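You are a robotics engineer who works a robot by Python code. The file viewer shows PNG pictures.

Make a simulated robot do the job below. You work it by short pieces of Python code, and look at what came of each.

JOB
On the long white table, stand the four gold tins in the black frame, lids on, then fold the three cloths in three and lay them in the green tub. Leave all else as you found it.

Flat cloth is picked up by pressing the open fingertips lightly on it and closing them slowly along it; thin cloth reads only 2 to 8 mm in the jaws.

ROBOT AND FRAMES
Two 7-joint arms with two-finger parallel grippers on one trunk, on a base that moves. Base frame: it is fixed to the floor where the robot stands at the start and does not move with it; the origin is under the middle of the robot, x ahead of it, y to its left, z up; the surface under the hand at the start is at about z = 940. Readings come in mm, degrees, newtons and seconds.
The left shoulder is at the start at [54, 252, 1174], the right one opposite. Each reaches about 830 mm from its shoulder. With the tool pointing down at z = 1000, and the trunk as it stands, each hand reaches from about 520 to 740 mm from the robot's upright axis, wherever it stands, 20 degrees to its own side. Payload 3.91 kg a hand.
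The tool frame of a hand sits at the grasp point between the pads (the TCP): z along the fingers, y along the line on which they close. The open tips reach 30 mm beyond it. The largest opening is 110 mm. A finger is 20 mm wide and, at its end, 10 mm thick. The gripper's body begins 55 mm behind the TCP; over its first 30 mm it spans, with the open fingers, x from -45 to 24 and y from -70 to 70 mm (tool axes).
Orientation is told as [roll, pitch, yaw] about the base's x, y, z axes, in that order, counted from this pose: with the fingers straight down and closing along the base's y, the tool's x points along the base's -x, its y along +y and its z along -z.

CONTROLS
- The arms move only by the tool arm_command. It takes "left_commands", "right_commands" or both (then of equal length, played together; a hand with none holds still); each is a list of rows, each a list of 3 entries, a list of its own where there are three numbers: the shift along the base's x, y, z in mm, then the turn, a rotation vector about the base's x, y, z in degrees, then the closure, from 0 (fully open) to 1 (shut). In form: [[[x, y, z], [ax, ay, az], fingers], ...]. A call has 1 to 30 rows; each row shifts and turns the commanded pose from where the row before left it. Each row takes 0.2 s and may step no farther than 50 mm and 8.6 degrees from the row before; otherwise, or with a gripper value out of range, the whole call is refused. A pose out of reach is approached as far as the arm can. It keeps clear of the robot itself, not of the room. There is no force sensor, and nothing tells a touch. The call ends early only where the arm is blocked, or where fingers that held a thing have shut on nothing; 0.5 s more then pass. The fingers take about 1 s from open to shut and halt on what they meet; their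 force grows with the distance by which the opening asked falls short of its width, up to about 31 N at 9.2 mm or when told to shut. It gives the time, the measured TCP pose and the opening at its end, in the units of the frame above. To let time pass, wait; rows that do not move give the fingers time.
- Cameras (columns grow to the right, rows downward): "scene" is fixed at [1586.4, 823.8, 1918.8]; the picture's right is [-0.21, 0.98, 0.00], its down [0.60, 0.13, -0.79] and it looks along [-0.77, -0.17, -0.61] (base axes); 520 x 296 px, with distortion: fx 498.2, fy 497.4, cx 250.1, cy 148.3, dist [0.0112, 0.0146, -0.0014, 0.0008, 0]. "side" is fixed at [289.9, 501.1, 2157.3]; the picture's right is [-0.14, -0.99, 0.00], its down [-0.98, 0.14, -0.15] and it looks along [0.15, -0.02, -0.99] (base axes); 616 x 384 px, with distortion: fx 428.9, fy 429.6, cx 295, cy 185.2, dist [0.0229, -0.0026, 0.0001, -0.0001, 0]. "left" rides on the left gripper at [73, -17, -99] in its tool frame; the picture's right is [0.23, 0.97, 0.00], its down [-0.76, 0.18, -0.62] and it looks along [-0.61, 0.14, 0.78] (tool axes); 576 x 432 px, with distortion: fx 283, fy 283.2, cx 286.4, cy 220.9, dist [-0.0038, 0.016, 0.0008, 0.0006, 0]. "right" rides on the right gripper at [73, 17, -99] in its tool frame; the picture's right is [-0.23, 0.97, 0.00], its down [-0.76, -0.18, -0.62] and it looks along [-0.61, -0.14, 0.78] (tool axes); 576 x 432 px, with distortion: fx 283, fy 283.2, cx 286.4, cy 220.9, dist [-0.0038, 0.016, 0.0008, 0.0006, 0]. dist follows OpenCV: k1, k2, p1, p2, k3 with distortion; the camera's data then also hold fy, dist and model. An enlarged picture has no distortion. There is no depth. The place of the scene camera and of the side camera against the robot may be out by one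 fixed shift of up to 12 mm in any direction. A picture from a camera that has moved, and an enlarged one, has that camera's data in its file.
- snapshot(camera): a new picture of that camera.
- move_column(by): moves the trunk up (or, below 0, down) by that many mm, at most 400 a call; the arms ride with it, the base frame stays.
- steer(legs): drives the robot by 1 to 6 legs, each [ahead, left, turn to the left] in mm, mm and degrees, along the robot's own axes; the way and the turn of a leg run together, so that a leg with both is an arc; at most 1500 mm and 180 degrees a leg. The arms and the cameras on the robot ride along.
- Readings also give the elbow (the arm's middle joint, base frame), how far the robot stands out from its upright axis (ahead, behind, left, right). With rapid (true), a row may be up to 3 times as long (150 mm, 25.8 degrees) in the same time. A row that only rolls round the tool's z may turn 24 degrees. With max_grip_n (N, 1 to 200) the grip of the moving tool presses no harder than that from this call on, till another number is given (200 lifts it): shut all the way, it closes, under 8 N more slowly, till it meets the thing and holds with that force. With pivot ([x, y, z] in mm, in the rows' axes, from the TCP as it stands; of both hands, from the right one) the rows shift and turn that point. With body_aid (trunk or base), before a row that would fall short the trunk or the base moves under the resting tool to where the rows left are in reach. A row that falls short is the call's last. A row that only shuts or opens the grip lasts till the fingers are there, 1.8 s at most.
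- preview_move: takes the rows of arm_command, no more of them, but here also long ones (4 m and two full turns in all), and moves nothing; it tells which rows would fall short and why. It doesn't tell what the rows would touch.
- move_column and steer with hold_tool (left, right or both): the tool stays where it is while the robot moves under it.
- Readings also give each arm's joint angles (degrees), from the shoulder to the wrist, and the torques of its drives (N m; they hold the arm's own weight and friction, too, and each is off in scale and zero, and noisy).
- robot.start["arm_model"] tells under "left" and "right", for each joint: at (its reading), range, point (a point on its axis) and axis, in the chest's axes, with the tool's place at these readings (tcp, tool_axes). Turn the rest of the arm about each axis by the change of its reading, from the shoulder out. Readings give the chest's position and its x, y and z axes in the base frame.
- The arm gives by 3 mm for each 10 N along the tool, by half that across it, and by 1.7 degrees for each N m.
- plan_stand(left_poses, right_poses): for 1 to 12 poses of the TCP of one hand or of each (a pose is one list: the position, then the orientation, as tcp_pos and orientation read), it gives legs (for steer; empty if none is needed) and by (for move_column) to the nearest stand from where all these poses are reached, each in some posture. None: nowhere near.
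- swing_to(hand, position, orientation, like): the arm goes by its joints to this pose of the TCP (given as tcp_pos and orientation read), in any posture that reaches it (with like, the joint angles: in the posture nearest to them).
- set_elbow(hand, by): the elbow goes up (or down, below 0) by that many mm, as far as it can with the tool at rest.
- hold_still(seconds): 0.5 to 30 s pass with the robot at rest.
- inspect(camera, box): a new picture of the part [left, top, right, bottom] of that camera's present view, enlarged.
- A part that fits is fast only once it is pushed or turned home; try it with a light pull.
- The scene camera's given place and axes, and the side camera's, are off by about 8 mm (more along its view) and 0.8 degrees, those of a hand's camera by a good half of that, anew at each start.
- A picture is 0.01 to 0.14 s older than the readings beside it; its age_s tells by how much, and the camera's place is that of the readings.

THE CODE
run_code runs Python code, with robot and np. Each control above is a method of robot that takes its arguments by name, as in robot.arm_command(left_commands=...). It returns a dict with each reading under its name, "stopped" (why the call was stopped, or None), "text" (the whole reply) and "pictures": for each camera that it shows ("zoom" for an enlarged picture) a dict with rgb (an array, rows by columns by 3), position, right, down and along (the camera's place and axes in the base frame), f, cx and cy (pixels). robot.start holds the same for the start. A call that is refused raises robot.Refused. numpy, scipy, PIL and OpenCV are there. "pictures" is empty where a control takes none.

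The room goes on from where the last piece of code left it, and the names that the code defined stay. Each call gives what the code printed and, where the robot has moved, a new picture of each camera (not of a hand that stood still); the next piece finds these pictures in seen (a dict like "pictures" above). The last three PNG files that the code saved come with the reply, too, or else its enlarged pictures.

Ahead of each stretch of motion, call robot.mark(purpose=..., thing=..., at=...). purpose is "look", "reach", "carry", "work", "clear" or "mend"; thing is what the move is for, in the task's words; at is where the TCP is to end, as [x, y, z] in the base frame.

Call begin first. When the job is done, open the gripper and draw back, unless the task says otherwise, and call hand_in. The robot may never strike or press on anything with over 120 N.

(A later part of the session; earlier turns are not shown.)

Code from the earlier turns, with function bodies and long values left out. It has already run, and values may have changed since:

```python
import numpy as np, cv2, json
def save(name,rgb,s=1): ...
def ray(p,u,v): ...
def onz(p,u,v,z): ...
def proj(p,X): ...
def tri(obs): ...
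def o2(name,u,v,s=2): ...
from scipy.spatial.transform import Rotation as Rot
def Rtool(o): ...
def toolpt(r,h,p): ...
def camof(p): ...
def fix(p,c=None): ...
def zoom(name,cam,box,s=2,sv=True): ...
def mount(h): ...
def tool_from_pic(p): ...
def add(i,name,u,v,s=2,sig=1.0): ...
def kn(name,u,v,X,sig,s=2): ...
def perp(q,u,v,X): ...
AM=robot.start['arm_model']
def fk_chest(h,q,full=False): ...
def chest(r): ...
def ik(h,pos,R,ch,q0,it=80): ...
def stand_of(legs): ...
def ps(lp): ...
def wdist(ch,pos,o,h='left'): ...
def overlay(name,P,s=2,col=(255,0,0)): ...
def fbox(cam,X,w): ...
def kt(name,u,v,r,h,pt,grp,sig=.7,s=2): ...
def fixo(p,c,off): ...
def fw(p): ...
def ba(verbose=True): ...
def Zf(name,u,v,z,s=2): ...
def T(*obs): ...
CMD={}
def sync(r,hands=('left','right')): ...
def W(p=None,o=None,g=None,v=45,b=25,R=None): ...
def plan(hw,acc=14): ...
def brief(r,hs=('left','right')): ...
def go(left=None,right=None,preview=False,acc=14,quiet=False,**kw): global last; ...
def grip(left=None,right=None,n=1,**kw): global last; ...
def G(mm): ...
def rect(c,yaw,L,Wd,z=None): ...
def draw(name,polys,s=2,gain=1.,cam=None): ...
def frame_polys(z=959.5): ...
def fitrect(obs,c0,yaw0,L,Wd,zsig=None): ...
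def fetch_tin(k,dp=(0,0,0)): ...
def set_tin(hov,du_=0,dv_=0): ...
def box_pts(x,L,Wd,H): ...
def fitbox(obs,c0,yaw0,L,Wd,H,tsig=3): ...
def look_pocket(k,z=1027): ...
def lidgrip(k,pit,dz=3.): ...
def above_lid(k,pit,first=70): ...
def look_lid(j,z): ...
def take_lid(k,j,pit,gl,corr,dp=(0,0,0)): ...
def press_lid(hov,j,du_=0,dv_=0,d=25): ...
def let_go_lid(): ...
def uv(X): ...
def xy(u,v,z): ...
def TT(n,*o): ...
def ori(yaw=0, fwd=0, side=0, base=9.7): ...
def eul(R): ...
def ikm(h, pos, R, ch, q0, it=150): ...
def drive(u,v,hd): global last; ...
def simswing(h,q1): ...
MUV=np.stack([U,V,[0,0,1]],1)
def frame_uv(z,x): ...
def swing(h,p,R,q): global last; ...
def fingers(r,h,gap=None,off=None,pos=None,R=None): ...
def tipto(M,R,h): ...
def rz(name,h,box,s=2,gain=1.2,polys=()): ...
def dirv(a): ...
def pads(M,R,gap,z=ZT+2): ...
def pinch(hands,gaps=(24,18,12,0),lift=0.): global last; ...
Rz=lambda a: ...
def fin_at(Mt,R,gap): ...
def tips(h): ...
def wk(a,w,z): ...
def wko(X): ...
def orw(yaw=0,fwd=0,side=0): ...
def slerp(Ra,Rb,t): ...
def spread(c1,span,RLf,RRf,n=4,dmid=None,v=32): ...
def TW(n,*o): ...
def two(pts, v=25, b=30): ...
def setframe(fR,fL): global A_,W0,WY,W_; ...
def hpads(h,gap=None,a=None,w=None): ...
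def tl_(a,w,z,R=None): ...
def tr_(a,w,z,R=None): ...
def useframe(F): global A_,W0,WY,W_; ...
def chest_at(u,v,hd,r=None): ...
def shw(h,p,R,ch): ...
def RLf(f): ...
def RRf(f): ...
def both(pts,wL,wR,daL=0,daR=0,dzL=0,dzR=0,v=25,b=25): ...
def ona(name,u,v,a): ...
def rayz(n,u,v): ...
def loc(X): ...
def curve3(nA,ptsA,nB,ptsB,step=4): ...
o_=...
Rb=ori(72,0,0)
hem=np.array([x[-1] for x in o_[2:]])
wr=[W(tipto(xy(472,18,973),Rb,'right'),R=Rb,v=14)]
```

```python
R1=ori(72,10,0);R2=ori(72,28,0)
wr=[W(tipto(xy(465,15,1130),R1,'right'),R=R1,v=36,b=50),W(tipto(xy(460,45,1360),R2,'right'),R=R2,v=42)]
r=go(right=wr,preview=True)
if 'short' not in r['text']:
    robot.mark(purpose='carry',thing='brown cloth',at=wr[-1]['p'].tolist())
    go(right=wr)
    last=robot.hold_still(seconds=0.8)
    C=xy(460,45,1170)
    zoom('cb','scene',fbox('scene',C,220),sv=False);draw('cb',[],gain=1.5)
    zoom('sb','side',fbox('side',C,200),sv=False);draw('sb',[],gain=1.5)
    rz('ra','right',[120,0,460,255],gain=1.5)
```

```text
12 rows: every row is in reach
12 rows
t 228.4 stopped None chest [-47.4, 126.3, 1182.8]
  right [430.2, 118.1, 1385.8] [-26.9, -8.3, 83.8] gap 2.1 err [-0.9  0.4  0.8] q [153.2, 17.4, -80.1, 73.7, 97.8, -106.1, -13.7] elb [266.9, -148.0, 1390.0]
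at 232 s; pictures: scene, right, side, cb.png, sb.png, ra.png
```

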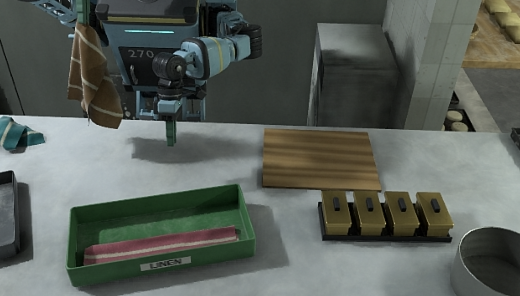

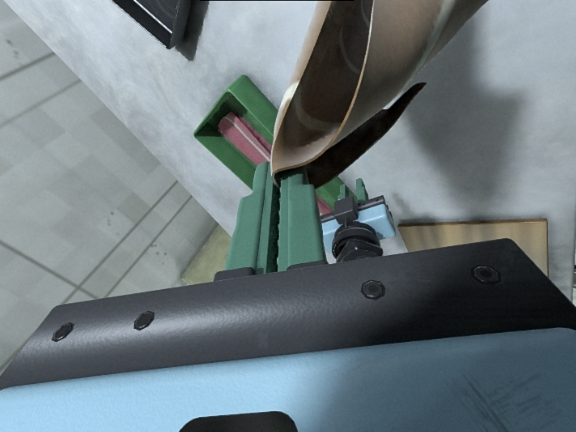

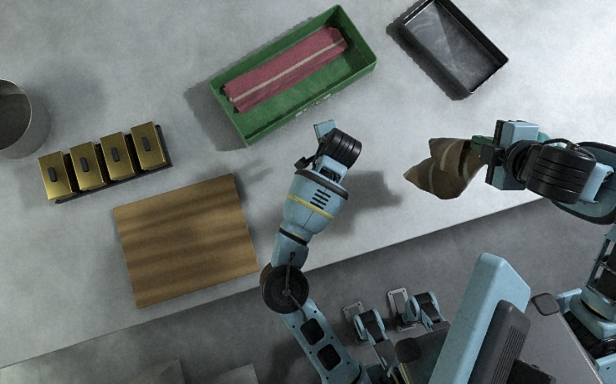

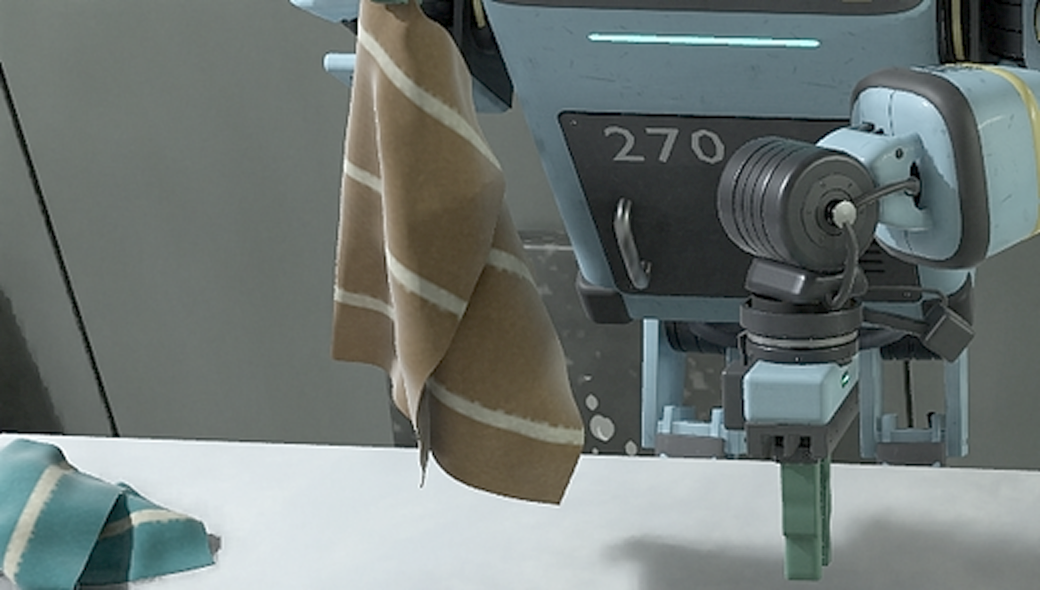

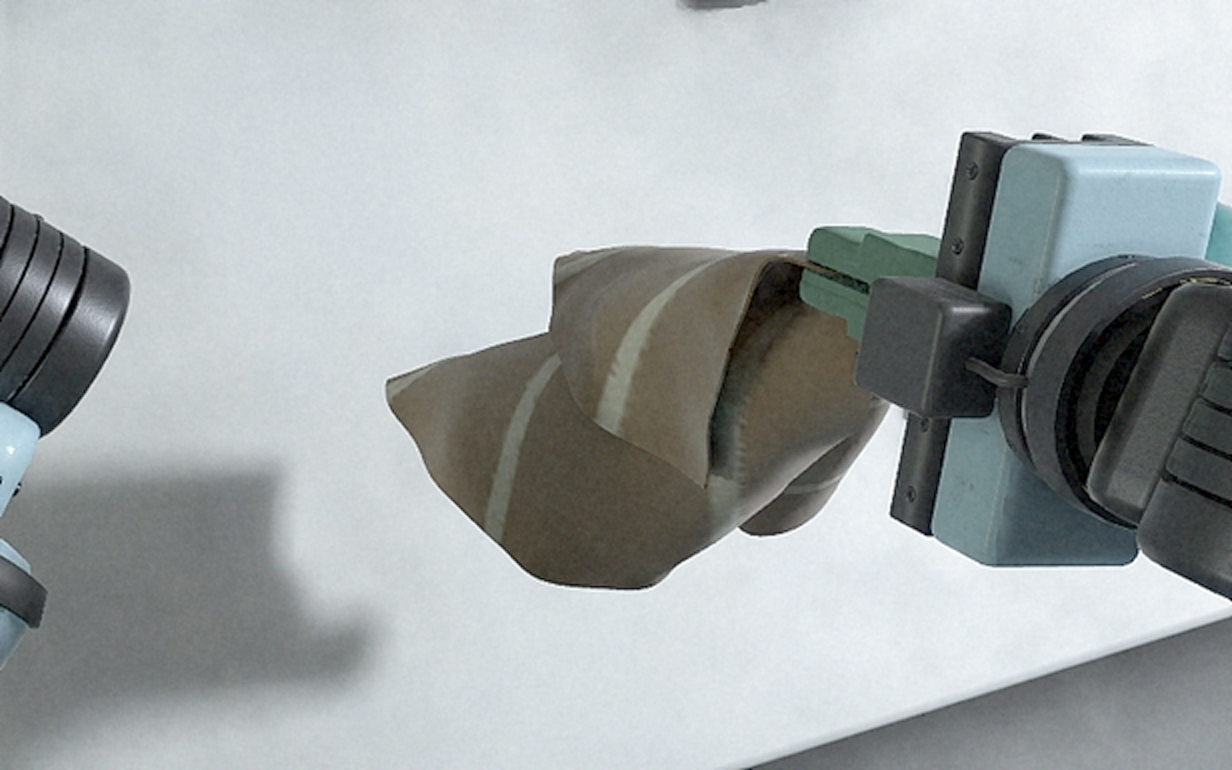

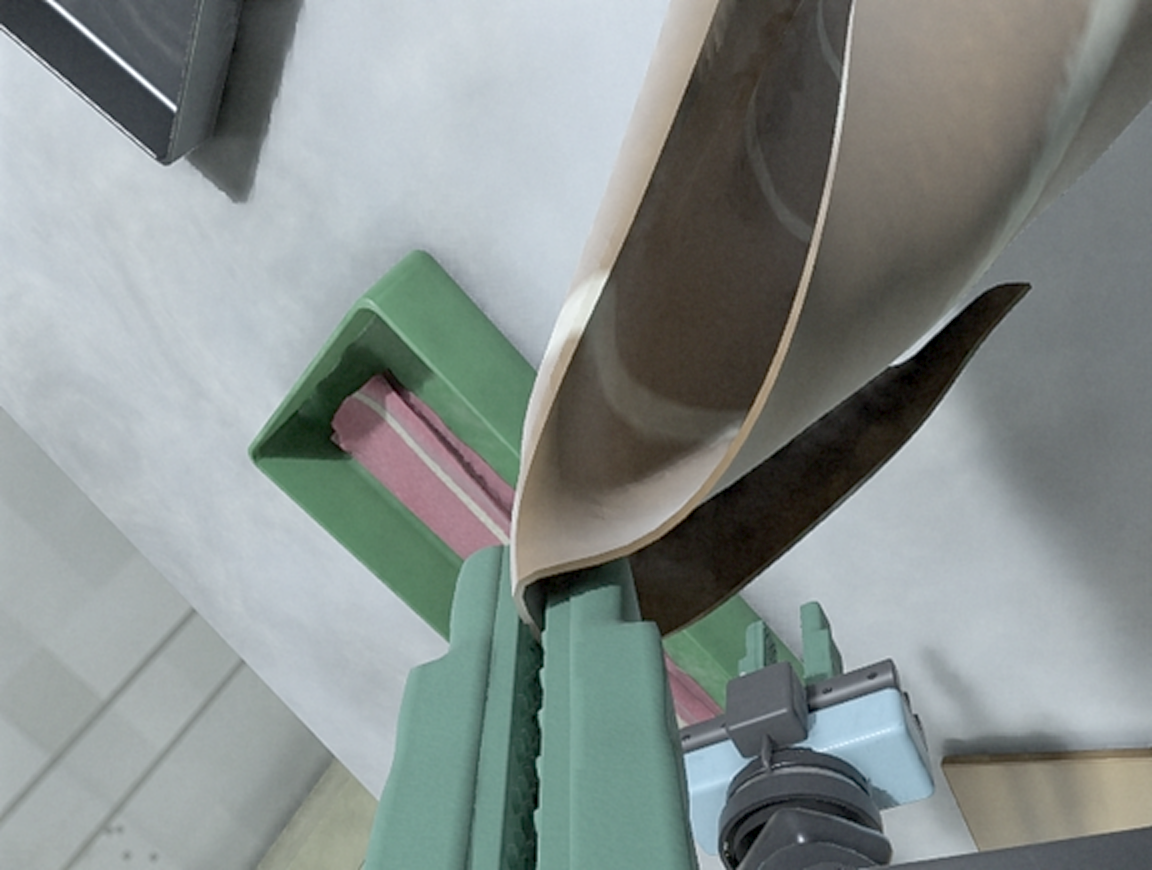

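```python
k=TT('c3',('sb',706,487),('ra',1028,287))
st=TT('stripe end',('sb',606,428),('cb',500,172))
print(uv(tips('right')))
o2c=curve3('sb',[(709,440),(720,380),(738,325),(757,275)],'ra',[(1028,287),(1000,320),(940,400),(860,485),(760,575),(690,622),(660,637)])
zoom('cb2','scene',fbox('scene',k+[0,0,20],90),sv=False);draw('cb2',[np.array([k,st])],gain=1.5)
zoom('sb2','side',fbox('side',k+[0,0,20],90),sv=False);draw('sb2',[],gain=1.6)
```

```text
c3 [ 392.3  133.3 1260.8] uv [ 409.2   65.3 1260.8] [0.3, 0.3]
stripe end [ 419.7  156.7 1245. ] uv [ 440.1   83.7 1245. ] [1.2, 1.2]
[ 460.   45. 1360.]
(709, 440) [([422.3, 69.4, 1286.2], [940.0, 401.0], 0.1)]
(720, 380) [([438.0, 70.7, 1313.9], [824.0, 517.0], 0.2)]
(738, 325) [([451.2, 68.8, 1336.6], [716.0, 605.0], 0.2)]
(757, 275) [([460.3, 64.5, 1347.5], [660.0, 637.0], 3.8)]
at 234 s; pictures: cb2.png, sb2.png
```

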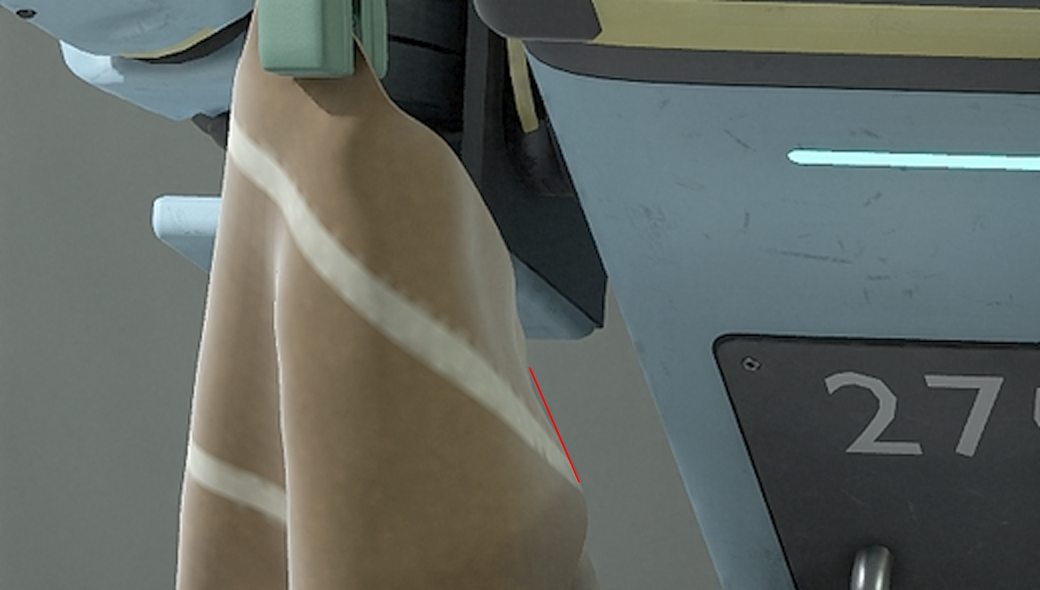

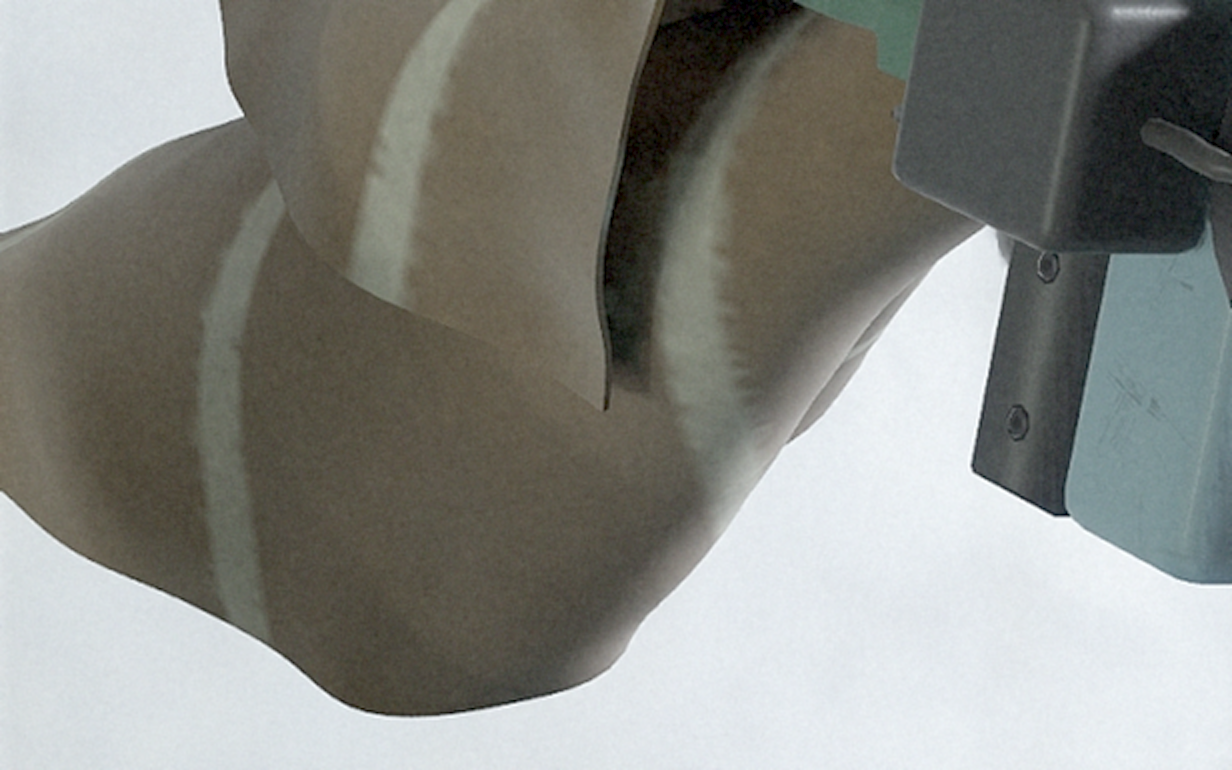

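```python
TT('low',('cb',560,503),('sb',388,382));TT('low stripe',('cb',582,438),('sb',392,392))
TT('tip',('cb',422,485),('sb',555,258));TT('left',('cb',335,360),('sb',760,530))
zoom('cb2','scene',fbox('scene',xy(460,60,1060),110),sv=False);draw('cb2',[],gain=1.6)
rz('rb','right',[250,0,576,150],gain=1.6)
rz('la','left',[0,132,400,432],gain=1.6)
```

```text
low [ 478.6  180.1 1043.4] uv [ 502.1   96.8 1043.4] [7.4, 7.4]
low stripe [ 465.8  194.3 1088.1] uv [ 491.9  113.  1088.1] [9.5, 9.5]
tip [ 516.4  109.2 1072.9] uv [ 527.5   20.7 1072.9] [7.1, 7.1]
left [ 399.9   18.4 1072.2] uv [ 397.3  -49.2 1072.2] [19.4, 19.4]
at 234 s; pictures: cb2.png, rb.png, la.png
```

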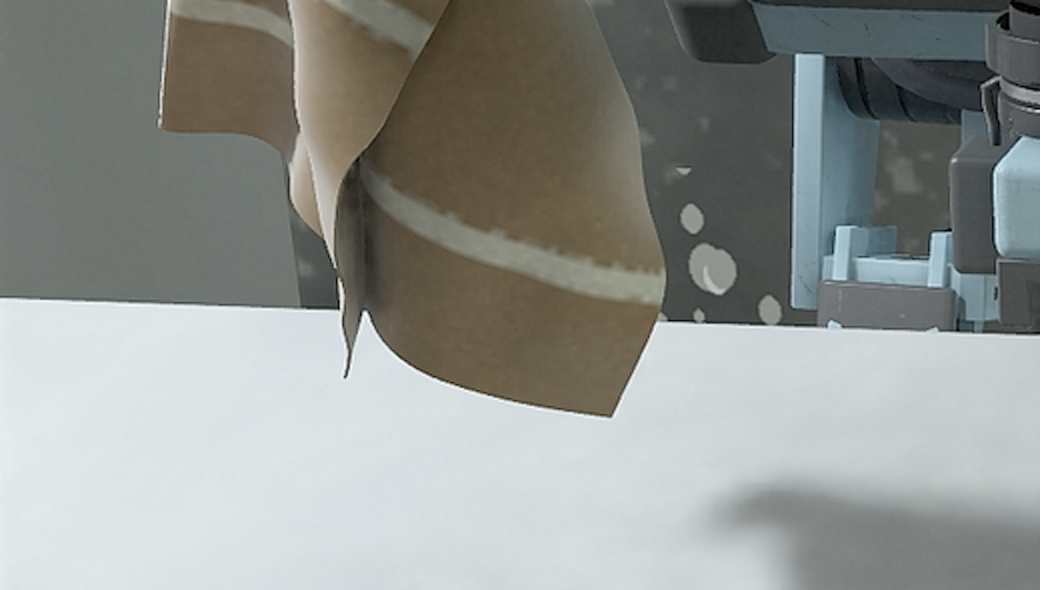

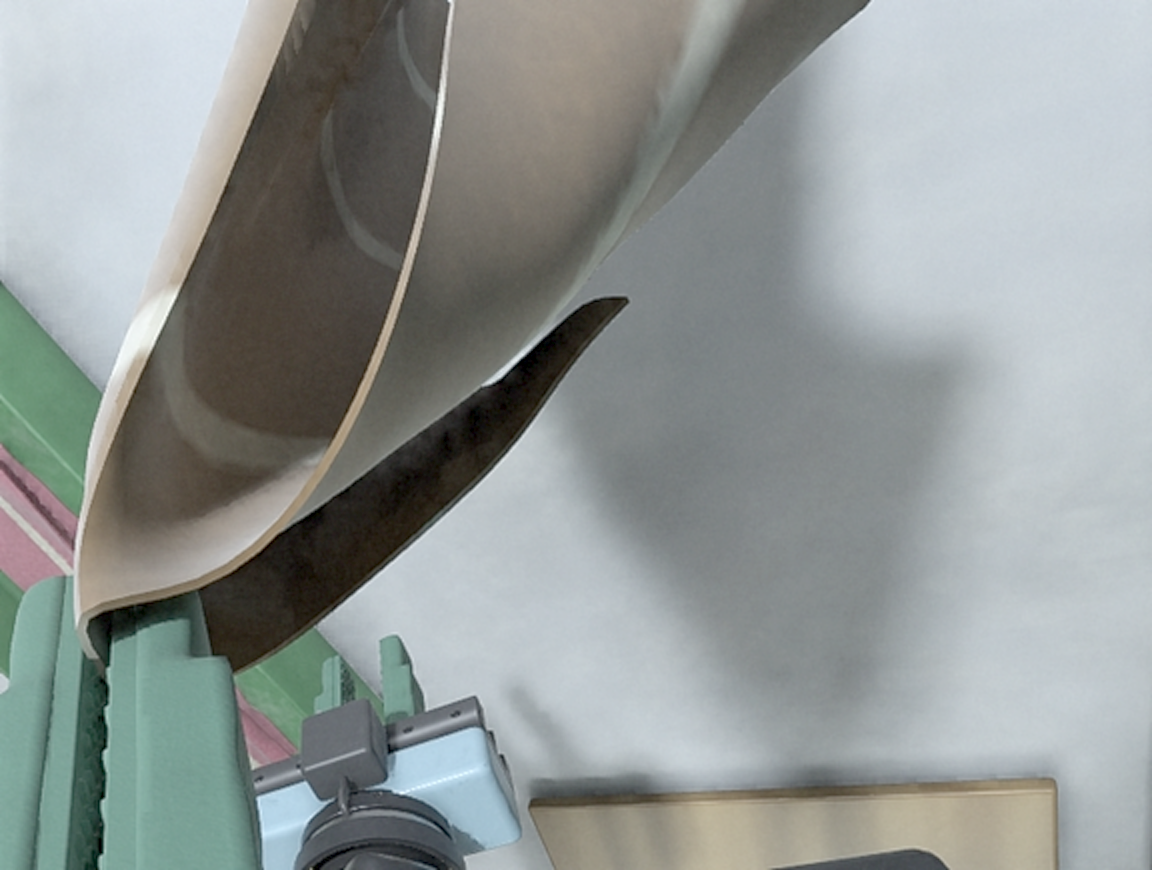

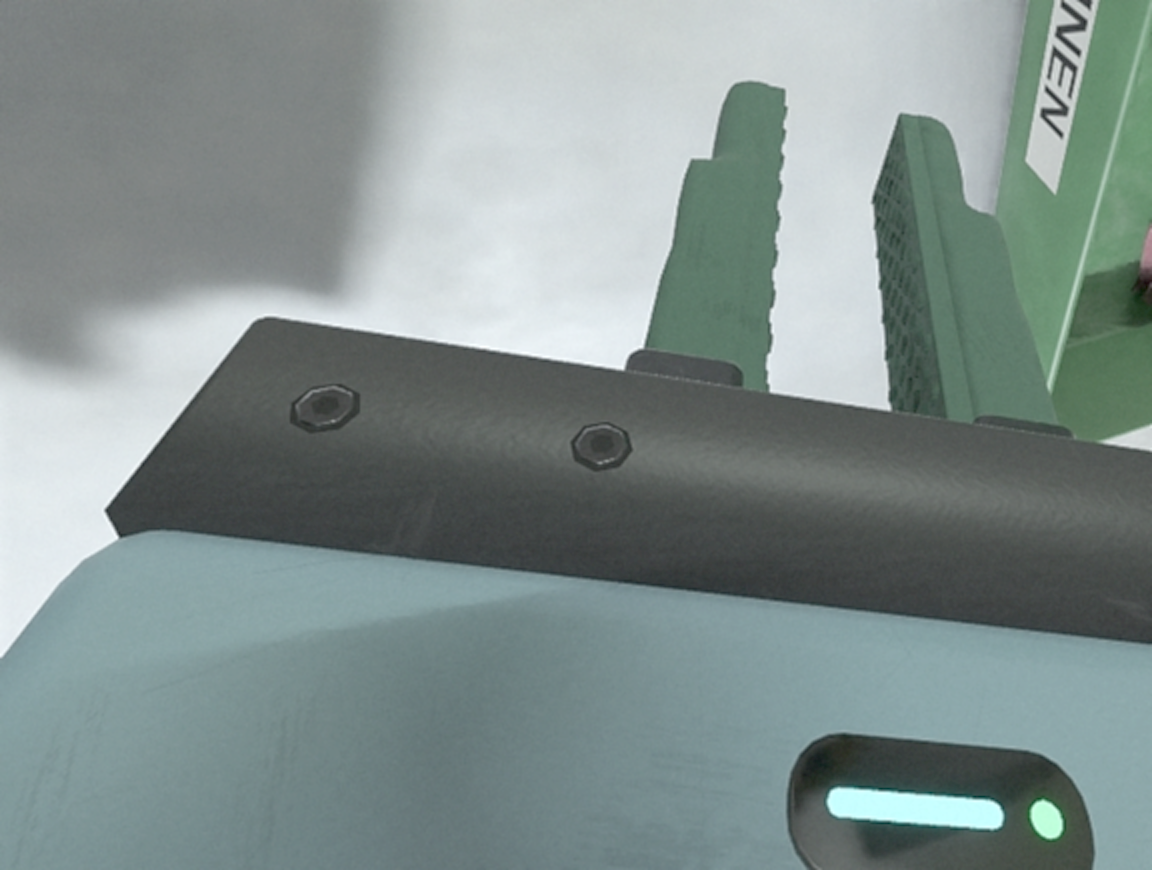

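```python
def unit(x): x=np.array(x,float);return x/np.linalg.norm(x)
def RZ(a): return Rot.from_euler('z',a,degrees=True).as_matrix()
def frame_b(z,x):
    z=unit(z);x=np.array(x,float);x=unit(x-z*(x@z));return np.stack([x,np.cross(z,x),z],1)
tR=tips('right');l_=unit(o2c[0][0]-k);s_=unit(st-k);s_=unit(s_-l_*(s_@l_))
for rot,tgt in[(-60,(470,10,1320)),(-75,(470,0,1320)),(-90,(460,-10,1320))]:
    Q=RZ(rot);T1=xy(*tgt);RR=Q@CMD['right'][1];kk=T1+Q@(k-tR);ll=Q@l_;ss=Q@s_
    RL=frame_b(ss,-ll);M=kk+24*ss+16*ll;ch=chest(last)
    print(rot,uv(kk).round(),(MUV.T@ss).round(2))
    print('  R',shw('right',tipto(T1,RR,'right'),RR,ch))
    print('  L',shw('left',tipto(M,RL,'left'),RL,ch),shw('left',tipto(M-80*ss,RL,'left'),RL,ch))
print(AM['left']['range'],last['left_joint angles'])
```

```text
-60 [ 462.   64. 1221.] [ 0.8 -0.4 -0.5]
  R ([161, 5, -109, 60, 110, -113, 31], np.float64(0.0), [240, -83, 1417])
  L ([126, 15, -77, 106, 51, -75, 61], np.float64(0.0), [232, 489, 1257]) ([133, 21, -73, 117, 59, -81, 65], np.float64(0.0), [208, 517, 1294])
-75 [ 476.   54. 1221.] [ 0.6 -0.6 -0.5]
  R ([163, 0, -121, 51, 119, -114, 38], np.float64(3.0), [230, -55, 1420])
  L ([121, 17, -72, 102, 58, -63, 41], np.float64(0.0), [233, 503, 1228]) ([124, 25, -67, 113, 65, -69, 44], np.float64(0.0), [208, 545, 1249])
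-90 [ 480.   41. 1221.] [ 0.5 -0.8 -0.5]
  R ([165, -5, -135, 46, 131, -114, 45], np.float64(13.4), [221, -33, 1422])
  L ([118, 18, -69, 95, 74, -54, 18], np.float64(0.0), [235, 505, 1215]) ([120, 27, -64, 105, 80, -59, 20], np.float64(0.0), [208, 554, 1227])
[[-66.0, 170.0], [-23.0, 147.0], [-147.0, 147.0], [2.0, 144.0], [-164.0, 164.0], [-115.0, 115.0], [-172.0, 172.0]] [126.9, 22.5, -94.5, 68.3, 87.7, -81.8, -43.9]
at 234 s; pictures: none, as the robot has not moved
```

```python
Q=RZ(-60);T1=xy(465,0,1300);RR=Q@CMD['right'][1];kk=T1+Q@(k-tR);ll=Q@l_;ss=Q@s_
RL=frame_b(ss,-ll);M=kk+24*ss+16*ll
Rl0=CMD['left'][1];Rr0=CMD['right'][1]
wl=[W(tipto(xy(470,230,1190),slerp(Rl0,RL,.6),'left'),R=slerp(Rl0,RL,.6),v=45,b=60,g=G(26)),W(tipto(M-85*ss,RL,'left'),R=RL,v=35,g=G(26))]
Rm=slerp(Rr0,RR,.75)
wr=[W(tipto(tR+.75*(T1-tR),Rm,'right'),R=Rm,v=45,b=60),W(tipto(T1,RR,'right'),R=RR,v=35)]
r=go(left=wl,right=wr,preview=True)
if 'short' not in r['text']:
    robot.mark(purpose='reach',thing='brown cloth',at=wl[-1]['p'].tolist())
    go(left=wl,right=wr);last=robot.hold_still(seconds=1.0)
    rz('la','left',[130,20,470,275],gain=1.6,polys=[np.array([kk+60*ll,kk,kk+40*ss,kk])]+fin_at(M,RL,26))
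    zoom('sb','side',fbox('side',kk,130),sv=False);draw('sb',[],gain=1.6)
    rz('ra','right',[250,0,576,245],gain=1.6)
```

```text
13 rows: every row is in reach
13 rows
t 236.7 stopped None chest [-47.7, 126.4, 1183.3]
  left [372.1, 153.5, 1262.3] [12.0, -61.4, -32.9] gap 25.9 err [-1.1 -0.1  0.2] q [137.3, 20.6, -80.0, 119.4, 59.2, -77.0, 71.6] elb [199.9, 515.0, 1314.0]
  right [447.8, 87.9, 1325.6] [-27.0, -8.4, 23.7] gap 1.8 err [-0.7  0.5  0.6] q [155.7, 10.2, -100.0, 67.7, 102.6, -116.0, 37.2] elb [262.2, -107.0, 1398.1]
at 238 s; pictures: scene, right, left, side, la.png, sb.png, ra.png
```

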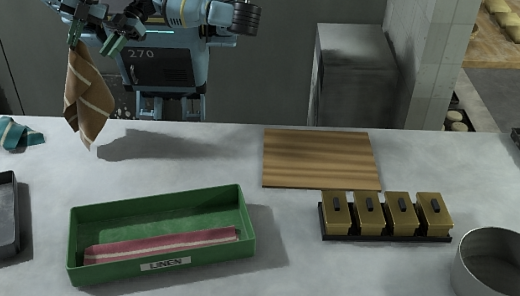

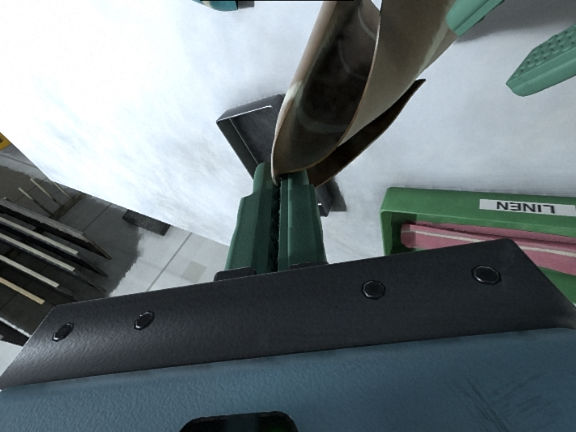

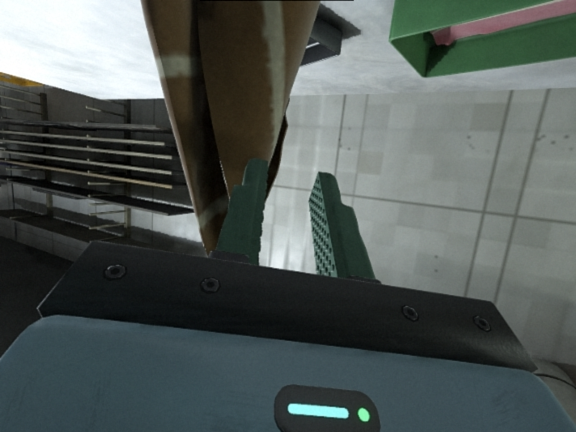

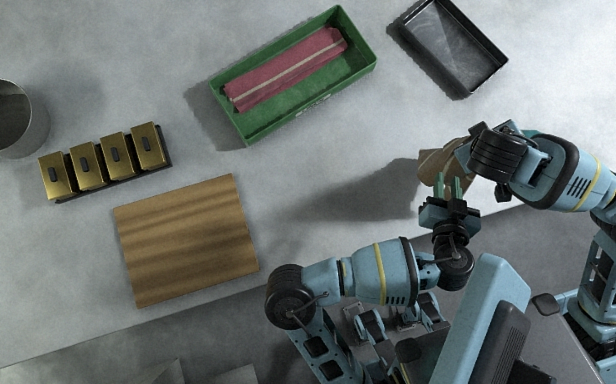

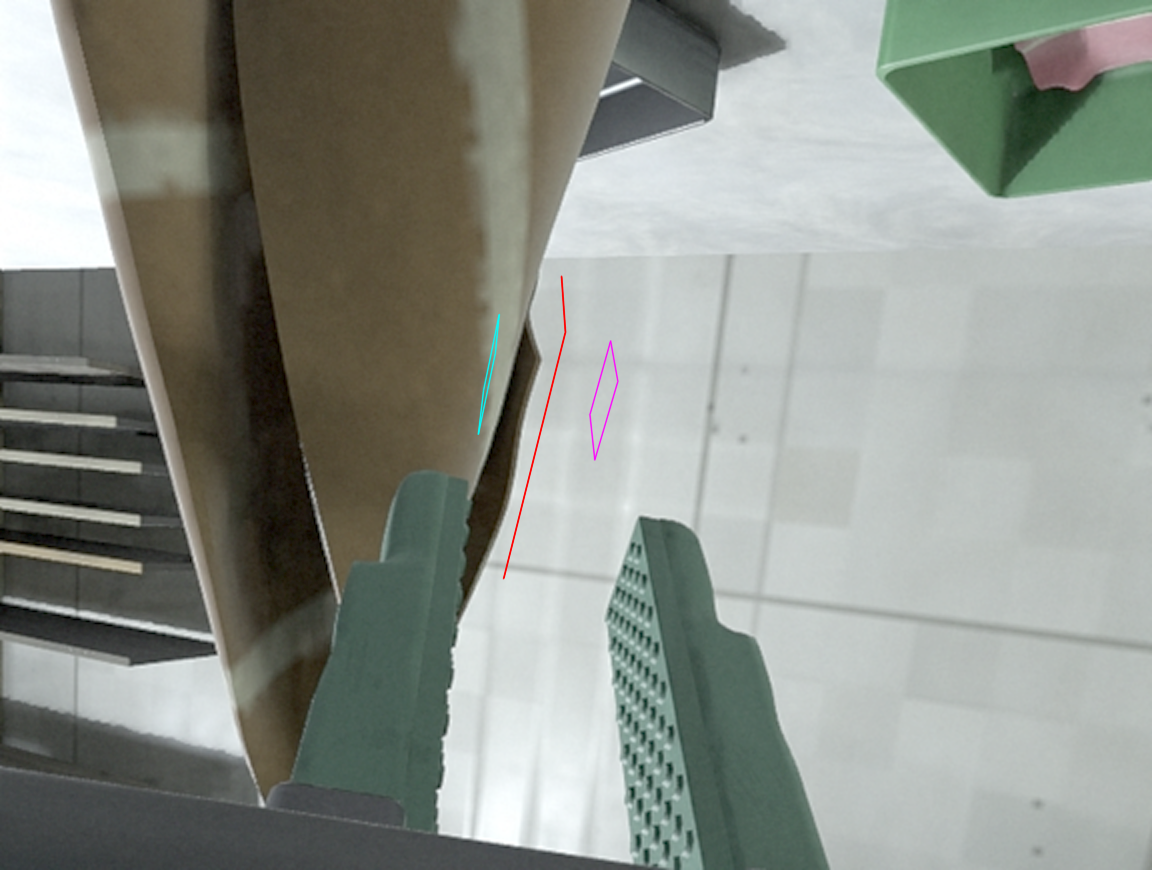

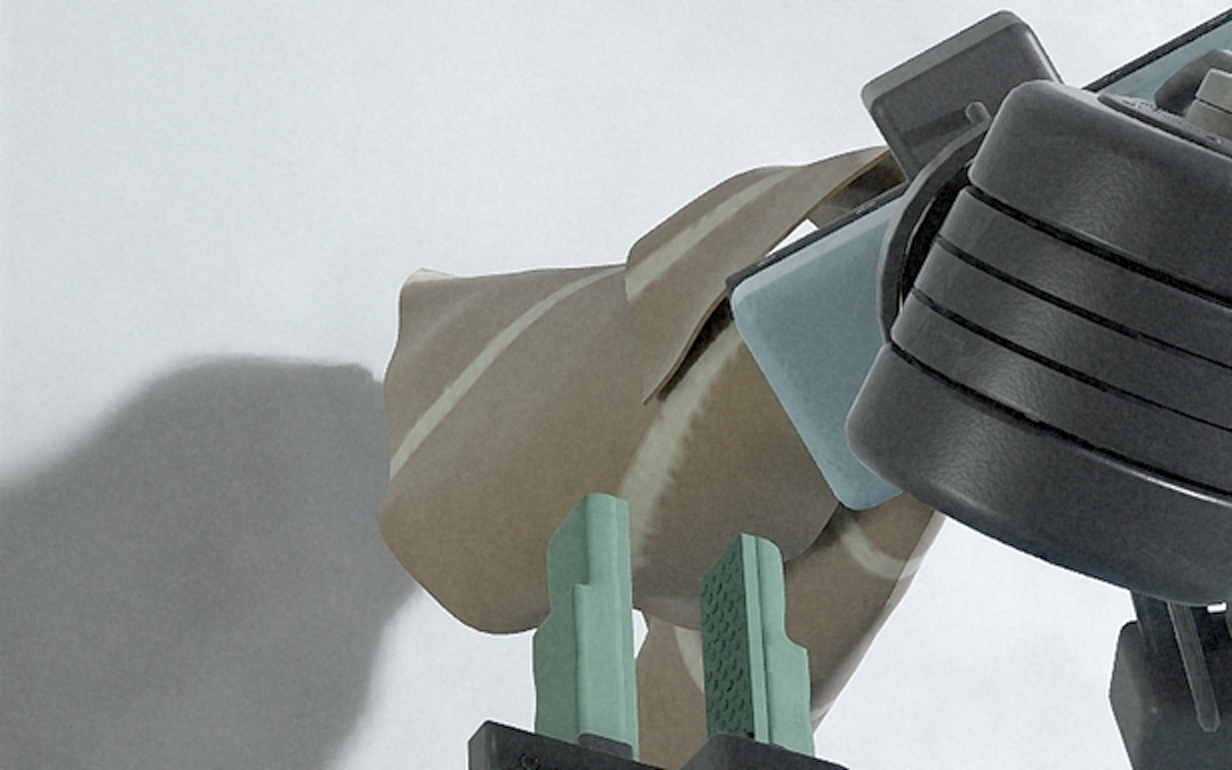

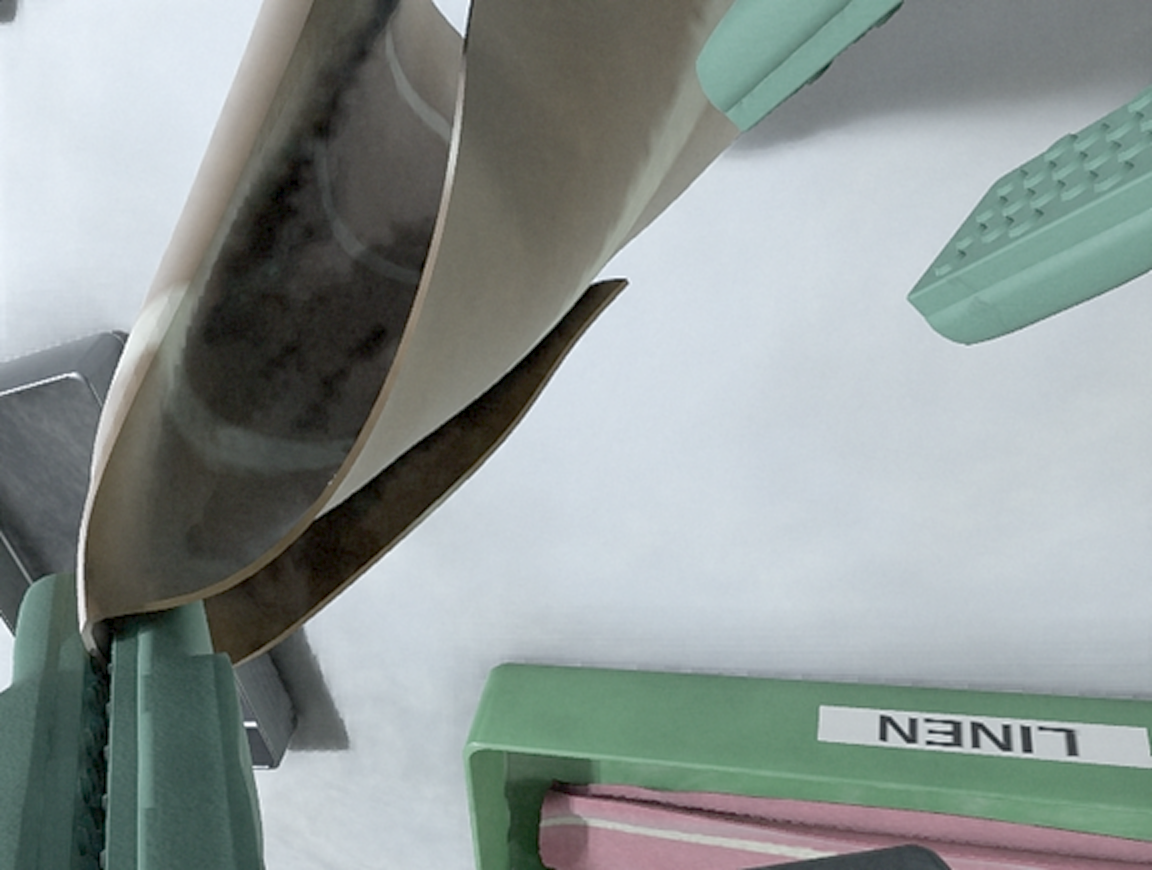

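```python
RR=ori(10,27,-5)
wr=[W(tipto(T1,RR,'right'),R=RR,v=28)]
r=go(right=wr,preview=True)
if 'short' not in r['text']:
    robot.mark(purpose='carry',thing='brown cloth',at=wr[-1]['p'].tolist())
    go(right=wr);last=robot.hold_still(seconds=1.0)
    rz('la','left',[130,20,470,275],gain=1.6)
    zoom('sb','side',fbox('side',kk,130),sv=False);draw('sb',[],gain=1.6)
    zoom('cb','scene',fbox('scene',kk,130),sv=False);draw('cb',[],gain=1.6)
```

```text
7 rows: every row is in reach
7 rows
t 240.0 stopped None chest [-47.7, 126.2, 1183.4]
  right [443.0, 76.9, 1325.4] [-10.4, -25.5, 23.5] gap 1.8 err [-0.6  0.4  0.3] q [155.5, 25.9, -93.2, 86.8, 101.8, -98.2, 48.3] elb [260.1, -196.9, 1387.1]
at 244 s; pictures: scene, right, side, la.png, sb.png, cb.png
```

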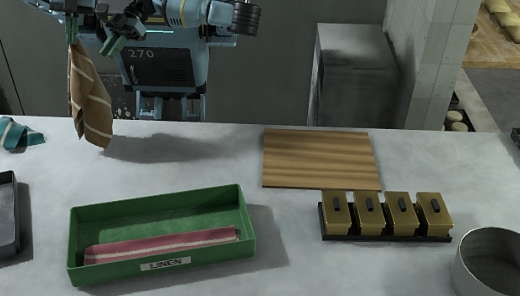

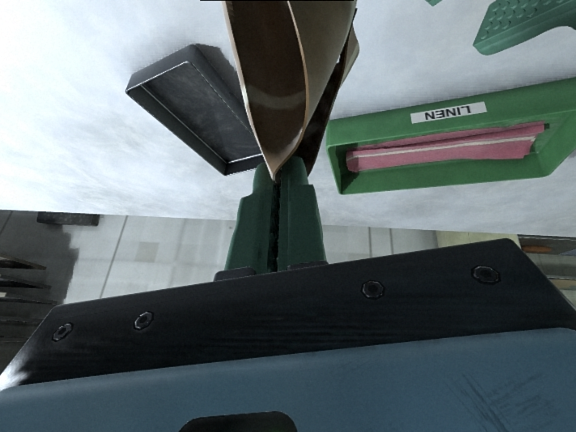

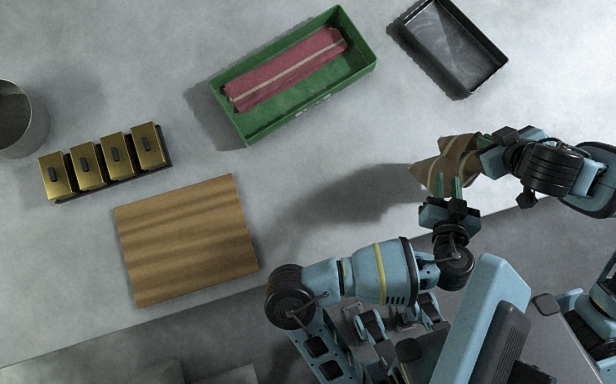

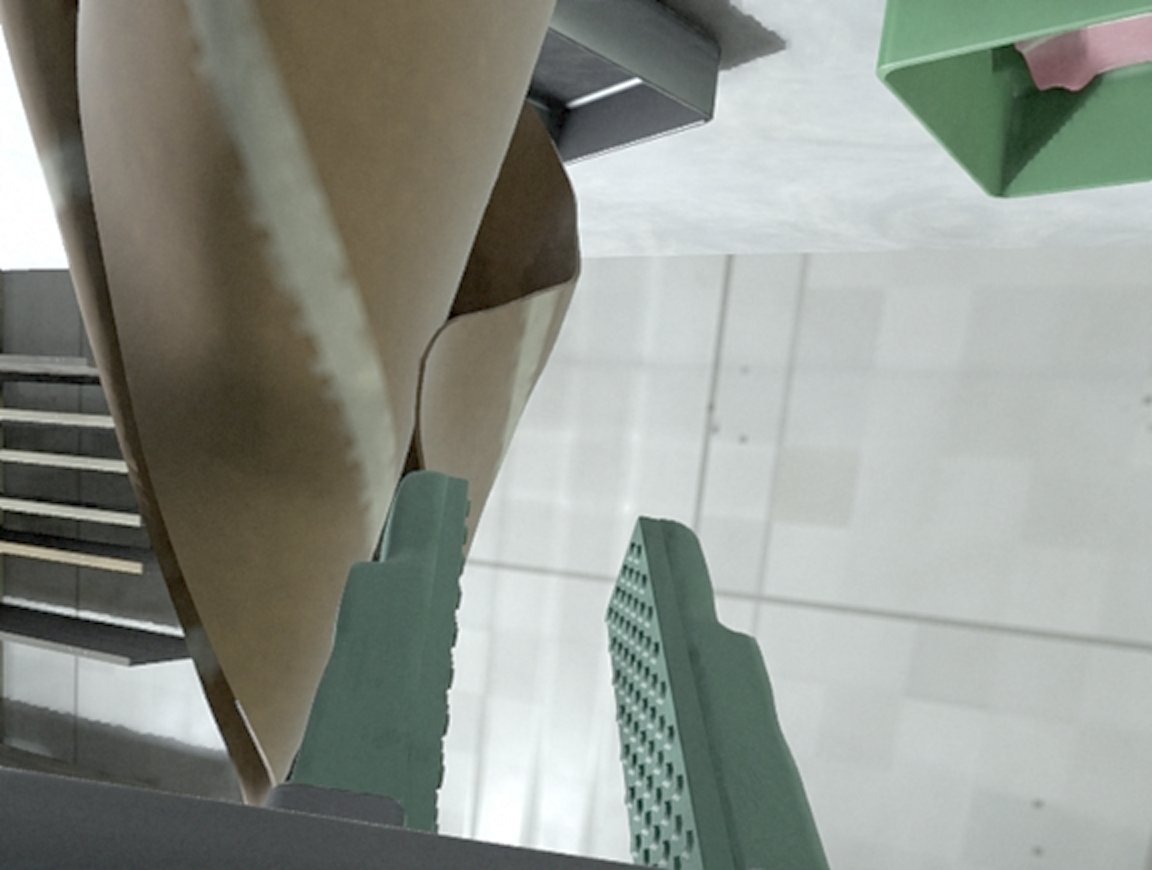

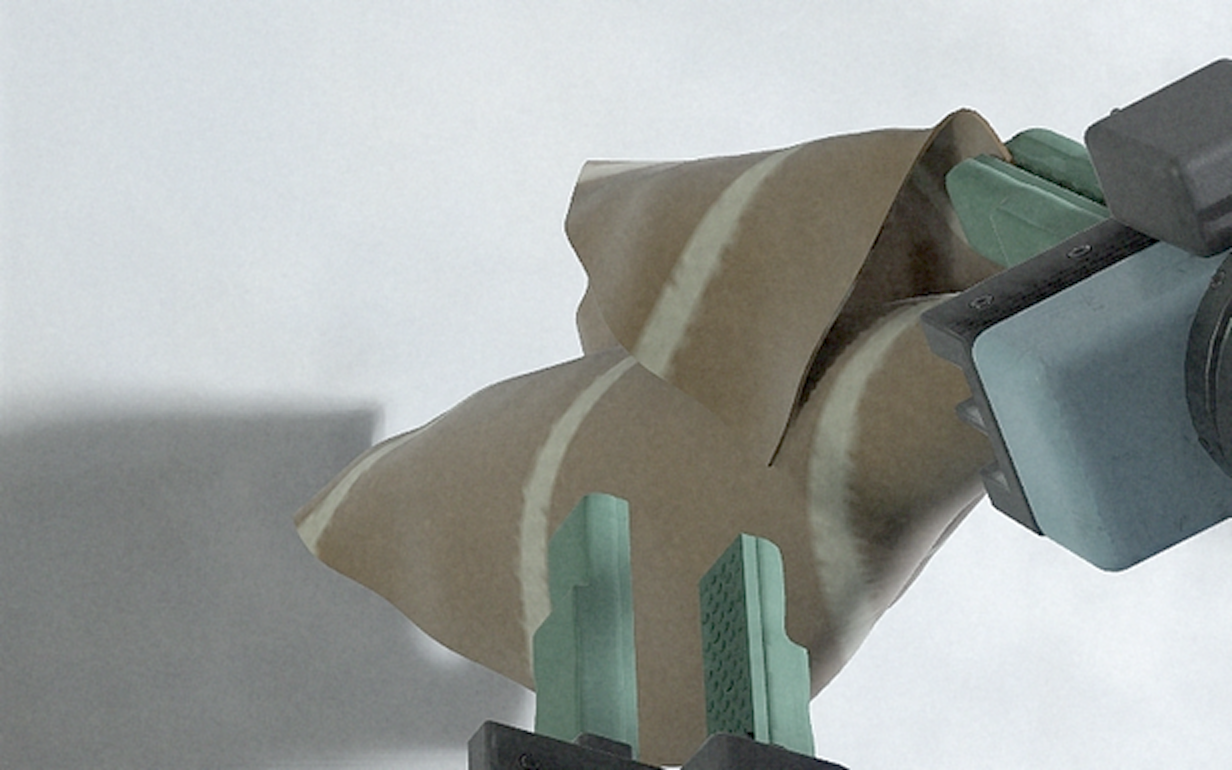

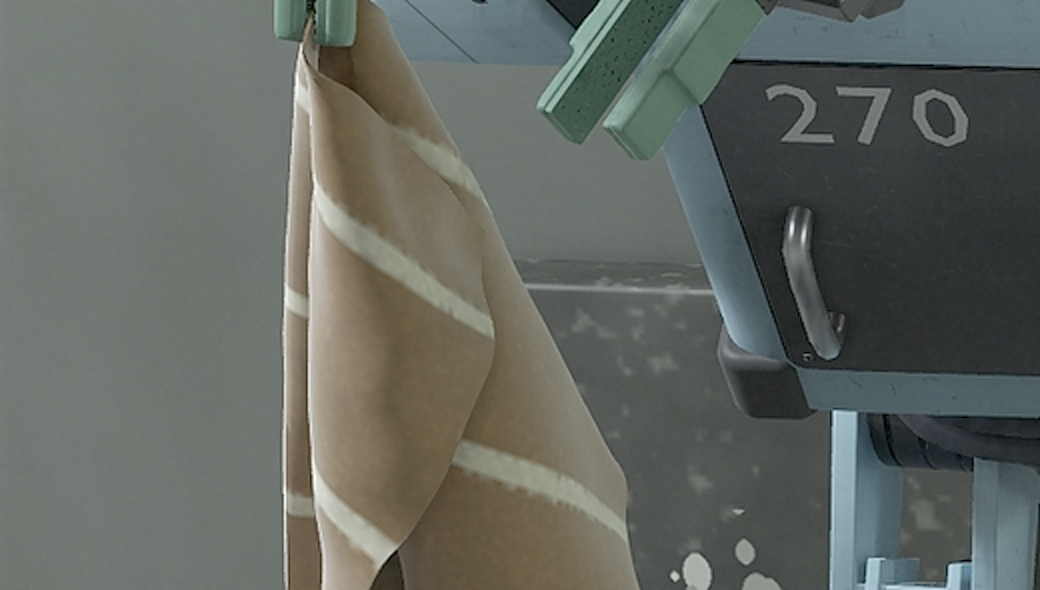

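```python
zoom('cb2','scene',fbox('scene',xy(465,0,1050),120),sv=False);draw('cb2',[],gain=1.6)
rz('la2','left',[40,0,400,160],gain=1.8)
rz('ra','right',[200,0,400,150],gain=1.8)
```

```text
at 244 s; pictures: cb2.png, la2.png, ra.png
```

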